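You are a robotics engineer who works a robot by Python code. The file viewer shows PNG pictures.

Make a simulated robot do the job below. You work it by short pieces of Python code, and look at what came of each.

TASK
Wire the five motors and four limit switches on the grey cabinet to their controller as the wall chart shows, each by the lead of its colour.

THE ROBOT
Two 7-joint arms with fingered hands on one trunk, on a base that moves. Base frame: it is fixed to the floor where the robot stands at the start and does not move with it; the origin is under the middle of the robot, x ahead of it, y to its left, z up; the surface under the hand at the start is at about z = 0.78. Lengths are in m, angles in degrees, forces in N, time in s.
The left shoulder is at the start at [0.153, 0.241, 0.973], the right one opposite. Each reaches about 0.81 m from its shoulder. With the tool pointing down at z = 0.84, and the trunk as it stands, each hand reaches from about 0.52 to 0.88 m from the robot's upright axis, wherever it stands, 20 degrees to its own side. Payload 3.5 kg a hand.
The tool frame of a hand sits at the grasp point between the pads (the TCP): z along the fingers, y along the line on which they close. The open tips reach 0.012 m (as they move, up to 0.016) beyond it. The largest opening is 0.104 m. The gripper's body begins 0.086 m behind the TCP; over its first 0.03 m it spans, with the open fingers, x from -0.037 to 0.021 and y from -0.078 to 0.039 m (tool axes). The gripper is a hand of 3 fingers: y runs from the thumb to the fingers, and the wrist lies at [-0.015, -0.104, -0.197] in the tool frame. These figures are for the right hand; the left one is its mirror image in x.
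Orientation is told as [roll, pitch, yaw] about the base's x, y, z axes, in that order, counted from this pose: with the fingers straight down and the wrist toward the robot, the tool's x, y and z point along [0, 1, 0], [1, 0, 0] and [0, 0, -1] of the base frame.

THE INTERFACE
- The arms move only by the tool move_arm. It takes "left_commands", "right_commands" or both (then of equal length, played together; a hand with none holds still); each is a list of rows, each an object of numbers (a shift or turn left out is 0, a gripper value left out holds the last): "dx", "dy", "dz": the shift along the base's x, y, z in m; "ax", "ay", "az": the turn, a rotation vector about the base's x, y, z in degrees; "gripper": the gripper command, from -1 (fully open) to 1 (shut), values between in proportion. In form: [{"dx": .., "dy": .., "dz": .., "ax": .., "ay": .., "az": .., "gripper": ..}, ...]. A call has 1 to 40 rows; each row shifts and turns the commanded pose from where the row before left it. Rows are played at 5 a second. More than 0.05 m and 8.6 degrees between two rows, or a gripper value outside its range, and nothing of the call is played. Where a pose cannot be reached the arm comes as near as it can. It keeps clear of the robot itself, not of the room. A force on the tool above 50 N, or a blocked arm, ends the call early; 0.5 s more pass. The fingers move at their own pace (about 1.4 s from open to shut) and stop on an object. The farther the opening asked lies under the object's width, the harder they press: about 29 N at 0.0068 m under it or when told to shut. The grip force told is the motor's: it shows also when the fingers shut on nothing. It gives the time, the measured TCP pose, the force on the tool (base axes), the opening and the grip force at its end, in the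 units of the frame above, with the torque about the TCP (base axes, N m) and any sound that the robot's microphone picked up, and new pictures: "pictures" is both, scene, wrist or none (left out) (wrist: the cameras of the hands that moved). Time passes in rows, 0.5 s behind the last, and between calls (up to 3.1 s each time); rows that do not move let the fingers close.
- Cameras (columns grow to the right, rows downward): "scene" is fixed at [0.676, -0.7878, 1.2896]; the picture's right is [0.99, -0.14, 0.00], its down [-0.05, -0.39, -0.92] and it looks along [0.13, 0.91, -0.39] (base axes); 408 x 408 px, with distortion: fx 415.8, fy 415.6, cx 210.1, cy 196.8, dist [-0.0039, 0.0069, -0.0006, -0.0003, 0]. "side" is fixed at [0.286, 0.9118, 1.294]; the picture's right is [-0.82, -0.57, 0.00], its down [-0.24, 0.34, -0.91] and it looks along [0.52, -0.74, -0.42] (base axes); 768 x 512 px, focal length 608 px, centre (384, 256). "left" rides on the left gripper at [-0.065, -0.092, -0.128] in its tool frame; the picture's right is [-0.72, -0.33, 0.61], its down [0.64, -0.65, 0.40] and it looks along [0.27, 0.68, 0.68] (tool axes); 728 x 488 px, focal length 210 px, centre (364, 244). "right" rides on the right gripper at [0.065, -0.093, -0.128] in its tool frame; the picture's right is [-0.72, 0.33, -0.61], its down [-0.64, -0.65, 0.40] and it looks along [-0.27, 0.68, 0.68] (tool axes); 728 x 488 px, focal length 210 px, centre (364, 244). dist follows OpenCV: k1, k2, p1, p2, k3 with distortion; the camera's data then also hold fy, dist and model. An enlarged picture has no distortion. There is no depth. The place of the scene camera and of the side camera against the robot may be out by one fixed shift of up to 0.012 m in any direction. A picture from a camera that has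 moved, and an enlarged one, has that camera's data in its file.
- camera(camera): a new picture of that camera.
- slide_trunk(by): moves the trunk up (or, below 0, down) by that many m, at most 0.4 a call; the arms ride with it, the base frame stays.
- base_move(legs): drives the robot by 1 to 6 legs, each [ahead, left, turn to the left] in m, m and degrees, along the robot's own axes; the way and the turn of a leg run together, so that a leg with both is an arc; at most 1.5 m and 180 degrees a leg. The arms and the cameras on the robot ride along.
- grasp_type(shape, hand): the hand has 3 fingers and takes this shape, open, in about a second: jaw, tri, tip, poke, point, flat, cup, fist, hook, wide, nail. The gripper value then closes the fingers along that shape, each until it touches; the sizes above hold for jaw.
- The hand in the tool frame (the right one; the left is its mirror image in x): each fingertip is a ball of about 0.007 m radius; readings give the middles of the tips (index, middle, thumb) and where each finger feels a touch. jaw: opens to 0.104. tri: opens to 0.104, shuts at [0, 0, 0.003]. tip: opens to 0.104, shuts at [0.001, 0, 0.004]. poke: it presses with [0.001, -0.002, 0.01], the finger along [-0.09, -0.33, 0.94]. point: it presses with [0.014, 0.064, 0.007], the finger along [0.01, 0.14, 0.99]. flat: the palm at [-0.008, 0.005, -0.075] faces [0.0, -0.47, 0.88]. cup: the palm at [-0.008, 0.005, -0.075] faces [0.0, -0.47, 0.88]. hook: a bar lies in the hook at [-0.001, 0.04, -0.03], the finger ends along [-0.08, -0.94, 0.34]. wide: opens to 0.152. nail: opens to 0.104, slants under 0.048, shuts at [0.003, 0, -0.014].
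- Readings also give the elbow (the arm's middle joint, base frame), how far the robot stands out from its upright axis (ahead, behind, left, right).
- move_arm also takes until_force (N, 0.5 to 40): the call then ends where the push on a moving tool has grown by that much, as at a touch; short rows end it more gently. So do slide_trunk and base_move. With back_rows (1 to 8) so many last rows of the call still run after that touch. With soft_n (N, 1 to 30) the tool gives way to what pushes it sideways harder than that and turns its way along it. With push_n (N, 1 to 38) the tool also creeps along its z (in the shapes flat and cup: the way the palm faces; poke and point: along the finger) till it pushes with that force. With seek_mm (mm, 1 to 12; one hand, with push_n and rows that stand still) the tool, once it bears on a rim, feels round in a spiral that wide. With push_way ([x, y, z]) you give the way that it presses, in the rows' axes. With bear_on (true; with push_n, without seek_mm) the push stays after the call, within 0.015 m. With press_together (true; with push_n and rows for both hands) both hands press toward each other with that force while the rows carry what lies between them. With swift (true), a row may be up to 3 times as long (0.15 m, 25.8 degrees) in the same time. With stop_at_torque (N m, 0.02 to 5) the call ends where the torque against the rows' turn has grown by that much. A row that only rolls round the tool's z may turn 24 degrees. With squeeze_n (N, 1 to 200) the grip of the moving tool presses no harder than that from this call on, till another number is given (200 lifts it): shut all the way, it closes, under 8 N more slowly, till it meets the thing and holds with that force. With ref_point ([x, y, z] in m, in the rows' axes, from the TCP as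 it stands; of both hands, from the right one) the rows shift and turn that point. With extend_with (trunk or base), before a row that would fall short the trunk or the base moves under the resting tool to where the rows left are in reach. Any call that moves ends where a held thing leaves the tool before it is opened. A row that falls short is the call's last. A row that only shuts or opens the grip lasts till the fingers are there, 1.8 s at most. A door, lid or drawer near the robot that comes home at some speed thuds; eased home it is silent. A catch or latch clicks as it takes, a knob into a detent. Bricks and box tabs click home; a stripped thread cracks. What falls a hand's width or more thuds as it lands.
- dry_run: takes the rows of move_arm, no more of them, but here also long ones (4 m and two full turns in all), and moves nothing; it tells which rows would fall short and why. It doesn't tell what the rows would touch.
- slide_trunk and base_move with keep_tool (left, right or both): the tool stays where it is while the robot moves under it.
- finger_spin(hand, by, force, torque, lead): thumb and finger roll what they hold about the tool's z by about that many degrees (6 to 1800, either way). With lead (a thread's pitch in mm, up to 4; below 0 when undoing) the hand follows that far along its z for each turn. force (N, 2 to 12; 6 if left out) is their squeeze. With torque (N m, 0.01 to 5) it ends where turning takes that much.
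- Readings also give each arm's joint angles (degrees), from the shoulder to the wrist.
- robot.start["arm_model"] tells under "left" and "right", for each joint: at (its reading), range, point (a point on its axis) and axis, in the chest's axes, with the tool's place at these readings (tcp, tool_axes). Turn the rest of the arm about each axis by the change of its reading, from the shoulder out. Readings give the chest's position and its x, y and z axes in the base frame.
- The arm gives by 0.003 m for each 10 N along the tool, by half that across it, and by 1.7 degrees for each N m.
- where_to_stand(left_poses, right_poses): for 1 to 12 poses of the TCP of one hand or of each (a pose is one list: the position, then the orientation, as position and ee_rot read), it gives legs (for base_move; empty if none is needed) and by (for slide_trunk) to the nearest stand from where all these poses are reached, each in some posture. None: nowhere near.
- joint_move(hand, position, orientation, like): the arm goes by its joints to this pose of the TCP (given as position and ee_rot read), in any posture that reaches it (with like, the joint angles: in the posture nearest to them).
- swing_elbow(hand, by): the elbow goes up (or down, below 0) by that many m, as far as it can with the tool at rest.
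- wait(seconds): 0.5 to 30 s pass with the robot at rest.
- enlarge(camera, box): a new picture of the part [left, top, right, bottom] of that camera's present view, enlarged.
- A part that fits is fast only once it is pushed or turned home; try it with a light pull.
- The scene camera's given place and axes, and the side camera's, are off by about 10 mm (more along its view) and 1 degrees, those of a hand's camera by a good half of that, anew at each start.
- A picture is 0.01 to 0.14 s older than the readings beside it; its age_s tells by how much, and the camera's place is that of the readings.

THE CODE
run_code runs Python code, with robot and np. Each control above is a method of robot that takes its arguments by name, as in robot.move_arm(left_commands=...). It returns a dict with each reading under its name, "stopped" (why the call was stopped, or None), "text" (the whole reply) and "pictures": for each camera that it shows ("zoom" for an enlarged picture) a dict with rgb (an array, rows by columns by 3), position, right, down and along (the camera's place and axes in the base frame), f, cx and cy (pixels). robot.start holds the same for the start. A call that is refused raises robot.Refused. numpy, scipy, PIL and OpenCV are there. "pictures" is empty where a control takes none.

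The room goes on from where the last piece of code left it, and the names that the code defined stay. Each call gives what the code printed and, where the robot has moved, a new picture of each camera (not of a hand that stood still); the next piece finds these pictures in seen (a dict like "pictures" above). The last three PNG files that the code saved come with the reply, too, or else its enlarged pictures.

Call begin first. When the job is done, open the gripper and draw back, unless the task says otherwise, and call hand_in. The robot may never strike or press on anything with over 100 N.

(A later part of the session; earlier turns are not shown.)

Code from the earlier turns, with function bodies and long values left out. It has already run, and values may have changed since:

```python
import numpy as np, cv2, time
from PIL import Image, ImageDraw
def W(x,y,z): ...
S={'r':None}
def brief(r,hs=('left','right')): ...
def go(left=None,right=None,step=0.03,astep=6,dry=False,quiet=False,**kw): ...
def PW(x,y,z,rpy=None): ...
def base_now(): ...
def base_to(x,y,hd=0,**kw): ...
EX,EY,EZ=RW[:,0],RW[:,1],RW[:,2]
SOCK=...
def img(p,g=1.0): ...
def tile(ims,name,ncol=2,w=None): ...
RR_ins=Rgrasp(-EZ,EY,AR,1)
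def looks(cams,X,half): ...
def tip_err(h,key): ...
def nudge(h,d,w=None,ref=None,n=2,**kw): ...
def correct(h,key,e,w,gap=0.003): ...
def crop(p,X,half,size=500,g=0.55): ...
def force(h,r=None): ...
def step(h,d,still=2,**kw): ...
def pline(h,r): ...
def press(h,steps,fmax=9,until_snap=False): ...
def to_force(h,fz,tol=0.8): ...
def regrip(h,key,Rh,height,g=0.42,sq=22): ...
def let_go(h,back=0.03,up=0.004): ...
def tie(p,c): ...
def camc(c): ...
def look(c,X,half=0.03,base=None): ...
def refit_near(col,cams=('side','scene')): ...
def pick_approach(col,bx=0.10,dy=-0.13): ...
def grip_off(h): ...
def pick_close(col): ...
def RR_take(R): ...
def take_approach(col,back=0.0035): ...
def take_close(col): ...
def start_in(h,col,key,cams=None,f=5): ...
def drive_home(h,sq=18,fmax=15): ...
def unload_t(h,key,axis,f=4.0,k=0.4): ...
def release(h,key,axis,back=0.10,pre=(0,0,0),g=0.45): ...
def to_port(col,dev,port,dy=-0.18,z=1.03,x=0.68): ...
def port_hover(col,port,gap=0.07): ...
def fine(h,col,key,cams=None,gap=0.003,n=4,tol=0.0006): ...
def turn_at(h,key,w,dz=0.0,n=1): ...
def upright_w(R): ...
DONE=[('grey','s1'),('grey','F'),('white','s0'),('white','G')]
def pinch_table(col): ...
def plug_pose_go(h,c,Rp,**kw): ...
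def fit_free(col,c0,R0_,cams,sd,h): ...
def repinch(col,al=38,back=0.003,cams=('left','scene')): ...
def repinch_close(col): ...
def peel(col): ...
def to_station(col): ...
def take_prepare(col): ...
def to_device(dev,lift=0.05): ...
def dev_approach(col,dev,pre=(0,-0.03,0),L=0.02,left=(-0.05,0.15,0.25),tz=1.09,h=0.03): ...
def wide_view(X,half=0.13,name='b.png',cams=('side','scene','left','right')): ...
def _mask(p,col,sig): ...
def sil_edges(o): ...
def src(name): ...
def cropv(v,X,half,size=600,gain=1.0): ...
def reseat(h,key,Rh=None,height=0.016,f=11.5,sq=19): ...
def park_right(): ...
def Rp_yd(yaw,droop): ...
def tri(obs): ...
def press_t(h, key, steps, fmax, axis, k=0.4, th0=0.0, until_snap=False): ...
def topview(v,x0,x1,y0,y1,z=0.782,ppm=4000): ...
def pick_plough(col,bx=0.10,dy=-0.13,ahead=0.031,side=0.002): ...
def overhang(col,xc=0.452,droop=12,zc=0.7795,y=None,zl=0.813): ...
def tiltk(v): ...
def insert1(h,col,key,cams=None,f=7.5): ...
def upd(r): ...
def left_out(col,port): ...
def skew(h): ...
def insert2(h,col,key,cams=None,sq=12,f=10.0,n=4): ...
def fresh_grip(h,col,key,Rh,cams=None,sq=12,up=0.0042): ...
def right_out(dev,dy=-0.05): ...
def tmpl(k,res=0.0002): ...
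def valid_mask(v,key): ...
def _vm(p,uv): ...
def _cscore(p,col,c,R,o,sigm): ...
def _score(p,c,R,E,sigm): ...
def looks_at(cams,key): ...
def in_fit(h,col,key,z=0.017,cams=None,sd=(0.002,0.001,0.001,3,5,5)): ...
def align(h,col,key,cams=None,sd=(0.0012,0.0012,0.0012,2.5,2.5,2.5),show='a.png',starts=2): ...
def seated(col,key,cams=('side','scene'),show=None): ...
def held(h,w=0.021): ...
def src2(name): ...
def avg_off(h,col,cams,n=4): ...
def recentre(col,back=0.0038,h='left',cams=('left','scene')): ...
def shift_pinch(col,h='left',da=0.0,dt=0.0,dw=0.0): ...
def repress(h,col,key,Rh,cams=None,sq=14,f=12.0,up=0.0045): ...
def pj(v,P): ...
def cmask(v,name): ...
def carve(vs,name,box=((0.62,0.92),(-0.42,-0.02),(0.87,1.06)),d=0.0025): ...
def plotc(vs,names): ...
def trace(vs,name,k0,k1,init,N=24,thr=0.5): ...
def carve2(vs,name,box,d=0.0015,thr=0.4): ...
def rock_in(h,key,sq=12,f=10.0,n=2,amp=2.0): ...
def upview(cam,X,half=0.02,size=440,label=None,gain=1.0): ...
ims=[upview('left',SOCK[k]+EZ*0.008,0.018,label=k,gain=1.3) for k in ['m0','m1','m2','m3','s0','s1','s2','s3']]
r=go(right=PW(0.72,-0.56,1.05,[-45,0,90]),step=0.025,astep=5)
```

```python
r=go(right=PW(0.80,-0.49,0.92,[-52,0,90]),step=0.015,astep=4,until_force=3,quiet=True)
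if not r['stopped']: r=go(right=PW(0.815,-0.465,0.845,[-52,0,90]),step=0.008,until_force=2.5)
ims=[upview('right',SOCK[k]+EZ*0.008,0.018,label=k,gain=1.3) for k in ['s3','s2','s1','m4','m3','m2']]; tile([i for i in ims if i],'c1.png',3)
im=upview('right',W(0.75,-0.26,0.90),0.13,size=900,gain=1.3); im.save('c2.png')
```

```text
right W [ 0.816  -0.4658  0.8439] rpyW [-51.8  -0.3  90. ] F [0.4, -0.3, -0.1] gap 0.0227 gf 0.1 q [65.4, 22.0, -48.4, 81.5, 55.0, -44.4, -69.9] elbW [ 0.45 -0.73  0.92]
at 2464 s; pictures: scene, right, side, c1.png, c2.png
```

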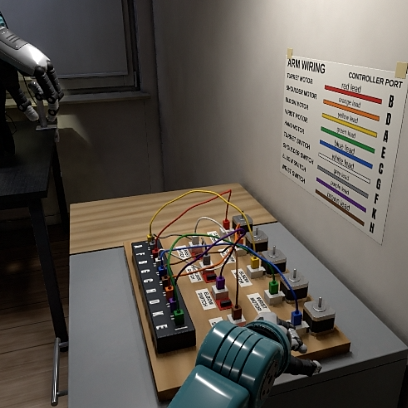

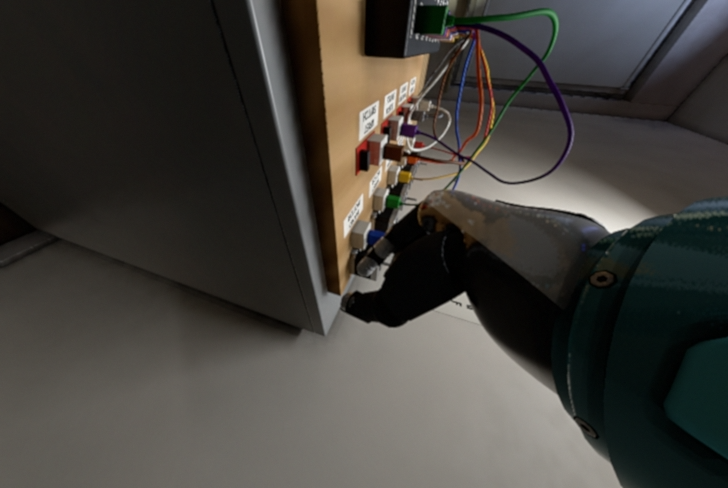

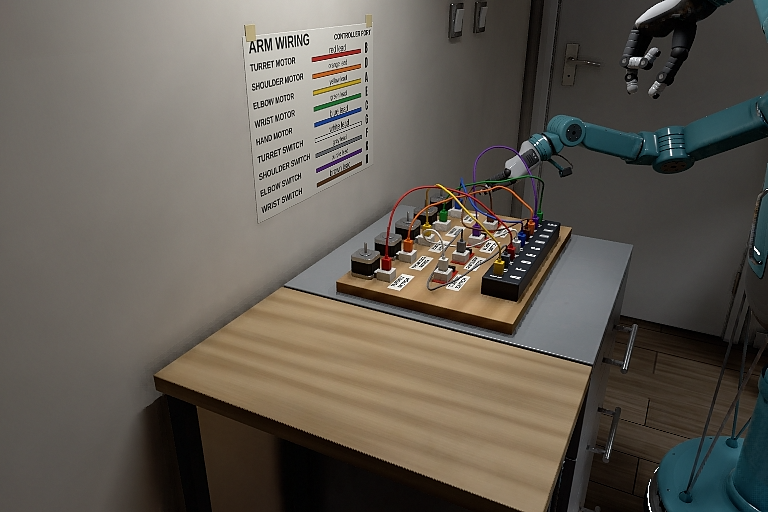

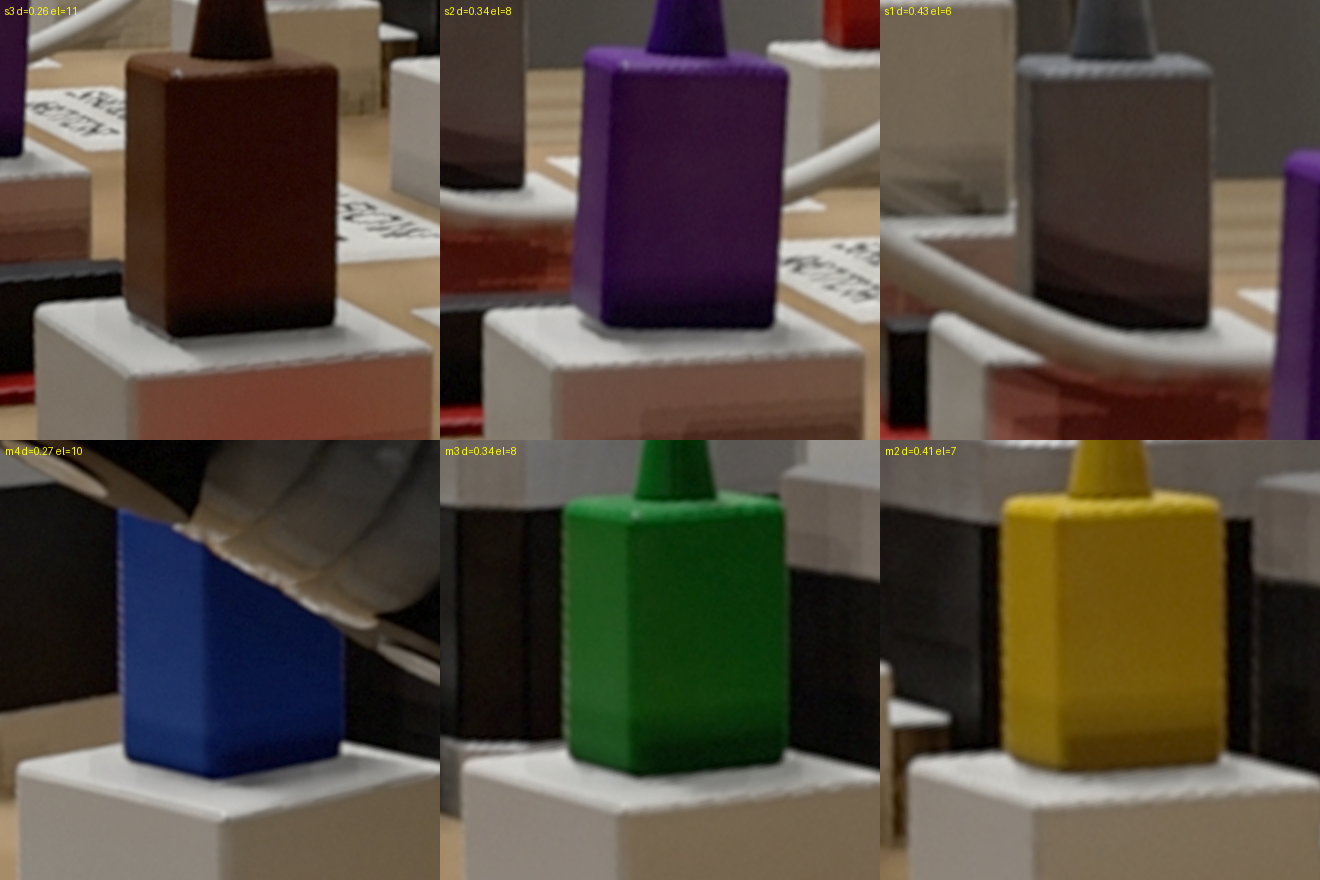

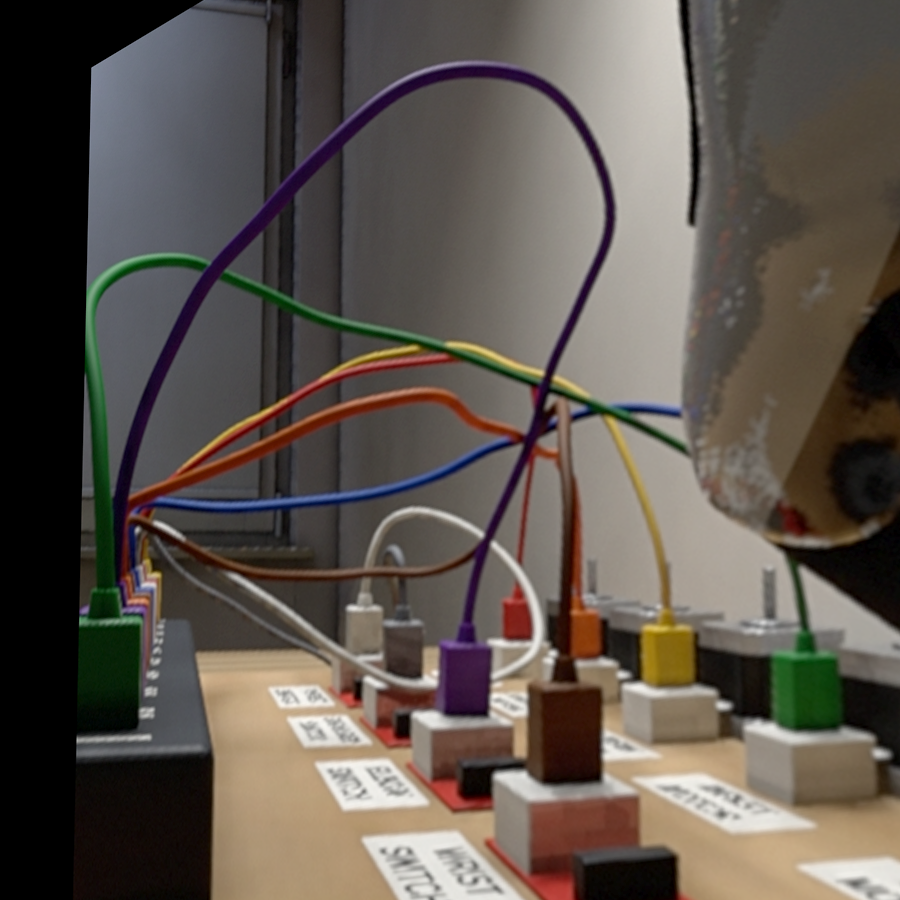

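```python
r=go(right=PW(0.79,-0.50,0.93,[-50,0,90]),step=0.01,until_force=2.5,quiet=True)
r=go(right=PW(0.68,-0.60,1.10,[-40,0,90]),step=0.02,until_force=3,quiet=True)
bx,by,_=base_now()
r=go(right=(W(bx+0.42,by-0.30,1.16),RR_ins),step=0.03)
base_to(-0.02,-0.20)
r=upd(robot.move_arm(left_commands=[{'gripper':-1}]+[{}]*6,right_commands=[{'gripper':-1}]+[{}]*6)); brief(r)
upd(robot.wait(seconds=20)); ALL={}
for c_,k_ in DONE: ALL[k_]=seated(c_,k_)
z=robot.enlarge(camera='side',box=[235,10,390,230])['pictures']['zoom']; Image.fromarray(np.asarray(z['rgb']).astype('uint8')).save('c1.png')
vs=looks(['scene','side'],W(0.76,-0.19,0.87),0.22); tile([img(v,1.0) for v in vs],'c2.png',2)
print(S.get('allheard'))
```

```text
right W [ 0.5269 -0.6958  1.1596] rpyW [-35.1   0.3  90.1] F [-0.8, 0.6, -0.9] gap 0.0227 gf 0.1 q [90.4, 64.0, -13.6, 113.9, 113.7, -100.9, -43.9] elbW [ 0.34 -0.9   1.08]
  OFF right [ 0.0001 -0.0047 -0.0004] 0.3
base [-0.0141 -0.1986  0.    ] None
left W [0.3571 0.0869 1.1492] rpyW [ 14.9   0.1 -29.4] F [0.3, 0.7, -0.4] gap 0.0978 gf 0.0 q [153.3, 71.3, -80.5, 127.1, 108.4, -97.7, 26.4] elbW [0.16 0.32 1.19]
right W [ 0.4062 -0.4968  1.1599] rpyW [-34.9   0.1  90.8] F [-0.1, -0.4, 0.1] gap 0.0974 gf 0.0 q [90.6, 63.9, -13.7, 113.8, 113.8, -101.0, -43.7] elbW [ 0.23 -0.71  1.08]
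seat grey s1 centre-socket mm [ 0.11  0.05 10.75] proud -0.15 rot [ 1.3 -0.4  0.7] score 128
seat grey F centre-socket mm [-0.37 -0.16 10.73] proud -0.17 rot [-1.3  0.4  0.9] score 90
seat white s0 centre-socket mm [ 0.34 -0.25 10.73] proud -0.17 rot [-0.4 -1.3 -0.2] score 113
seat white G centre-socket mm [-0.13 -0.02 10.82] proud -0.08 rot [ 0.3  0.1 -0.1] score 98
seat red m0 centre-socket mm [ 0.13  0.01 11.28] proud 0.38 rot [ 2.2 -0.9  0.4] score 137
seat orange m1 centre-socket mm [-0.28 -0.08 11.78] proud 0.88 rot [-1.9 -1.   1.5] score 100
seat orange D centre-socket mm [-0.07  0.45 10.78] proud -0.12 rot [ 0.6  0.2 -0.5] score 101
seat yellow m2 centre-socket mm [ 0.08 -0.2  11.11] proud 0.21 rot [ 0.7 -2.   1.4] score 111
seat yellow A centre-socket mm [ 0.38 -0.53 11.03] proud 0.13 rot [ 0.5 -4.   0.8] score 116
seat purple s2 centre-socket mm [ 0.3  -0.07 11.45] proud 0.55 rot [-0.8  1.8 -3. ] score 85
seat purple K centre-socket mm [-0.06 -0.04 10.74] proud -0.16 rot [ 0.9 -0.7 -0.3] score 101
seat brown s3 centre-socket mm [ 0.08 -0.46 11.11] proud 0.21 rot [-1.4 -0.4 -0.2] score 94
seat brown H centre-socket mm [-0.06 -0.27 10.75] proud -0.15 rot [3.3 0.2 3.2] score 62
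seat green m3 centre-socket mm [-0.02  0.4  11.24] proud 0.34 rot [-1.3  1.5  1.1] score 112
seat green E centre-socket mm [ 0.12 -0.07 10.76] proud -0.14 rot [ 0.2 -2.4  0.1] score 125
seat blue m4 centre-socket mm [-0.42  0.37 11.34] proud 0.44 rot [ 0.3 -1.   0.4] score 111
seat blue C centre-socket mm [-0.18  0.09 11.1 ] proud 0.2 rot [ 1.   0.  -0.2] score 110
seat red B centre-socket mm [ 0.21  0.24 10.91] proud 0.01 rot [ 1.6 -0.   0.3] score 107
[(None, 'snap'), (None, 'snap'), (None, 'snap'), (None, 'snap'), (None, 'snap'), (None, 'snap'), (None, 'snap'), (None, 'snap'), (None, 'snap')]
at 2568 s; pictures: scene, right, left, side, c1.png, c2.png
```

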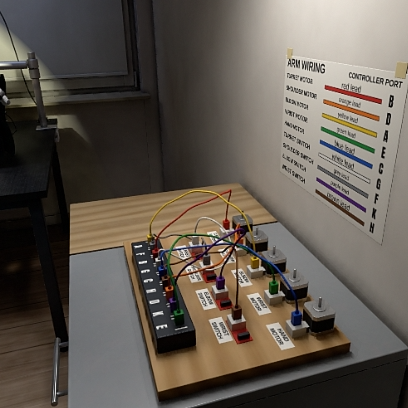

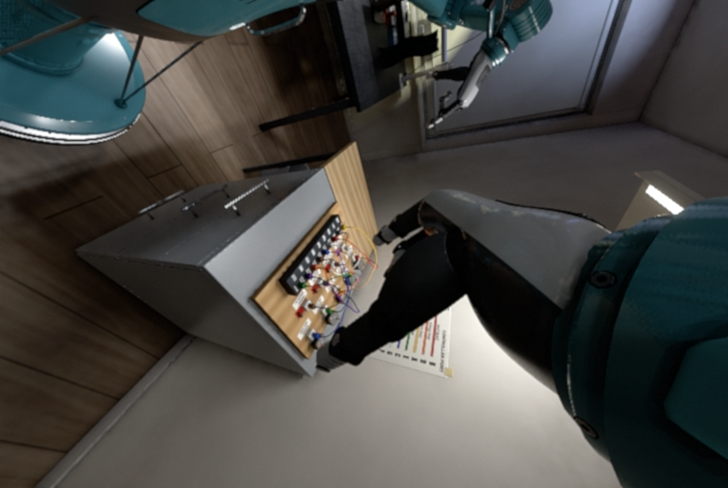

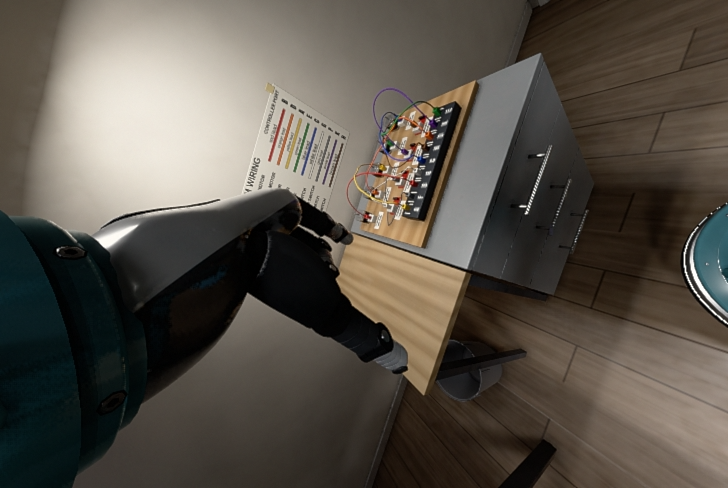

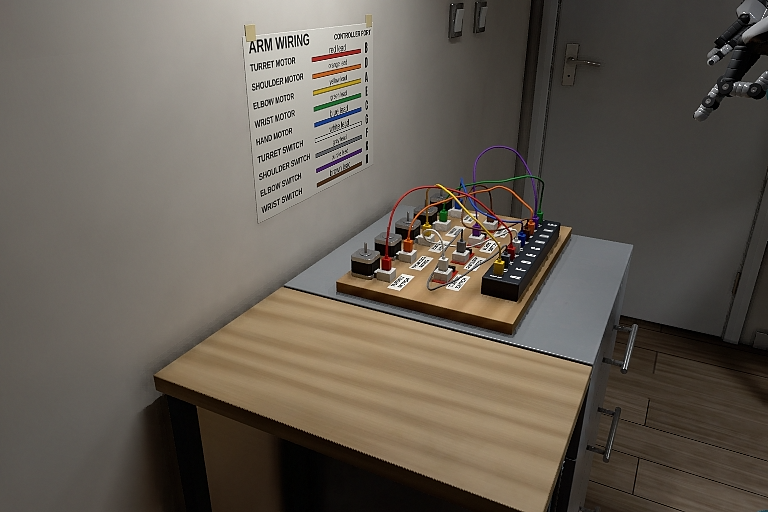

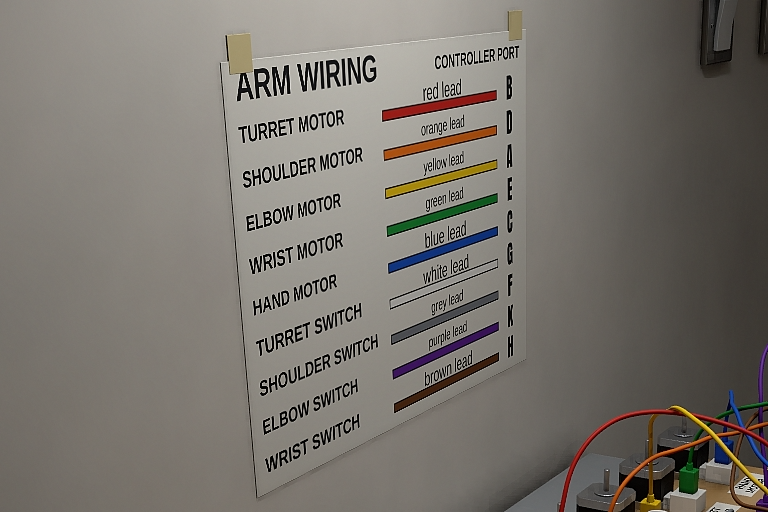

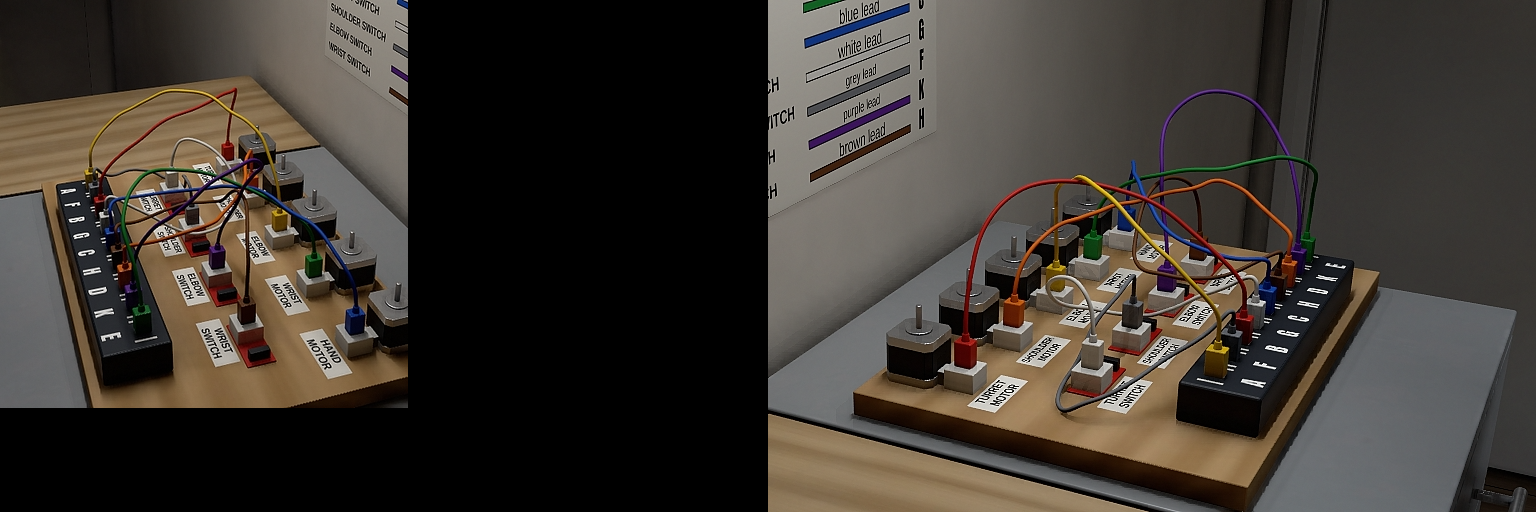

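Request:
hand_in()

```text
Handed in.
```

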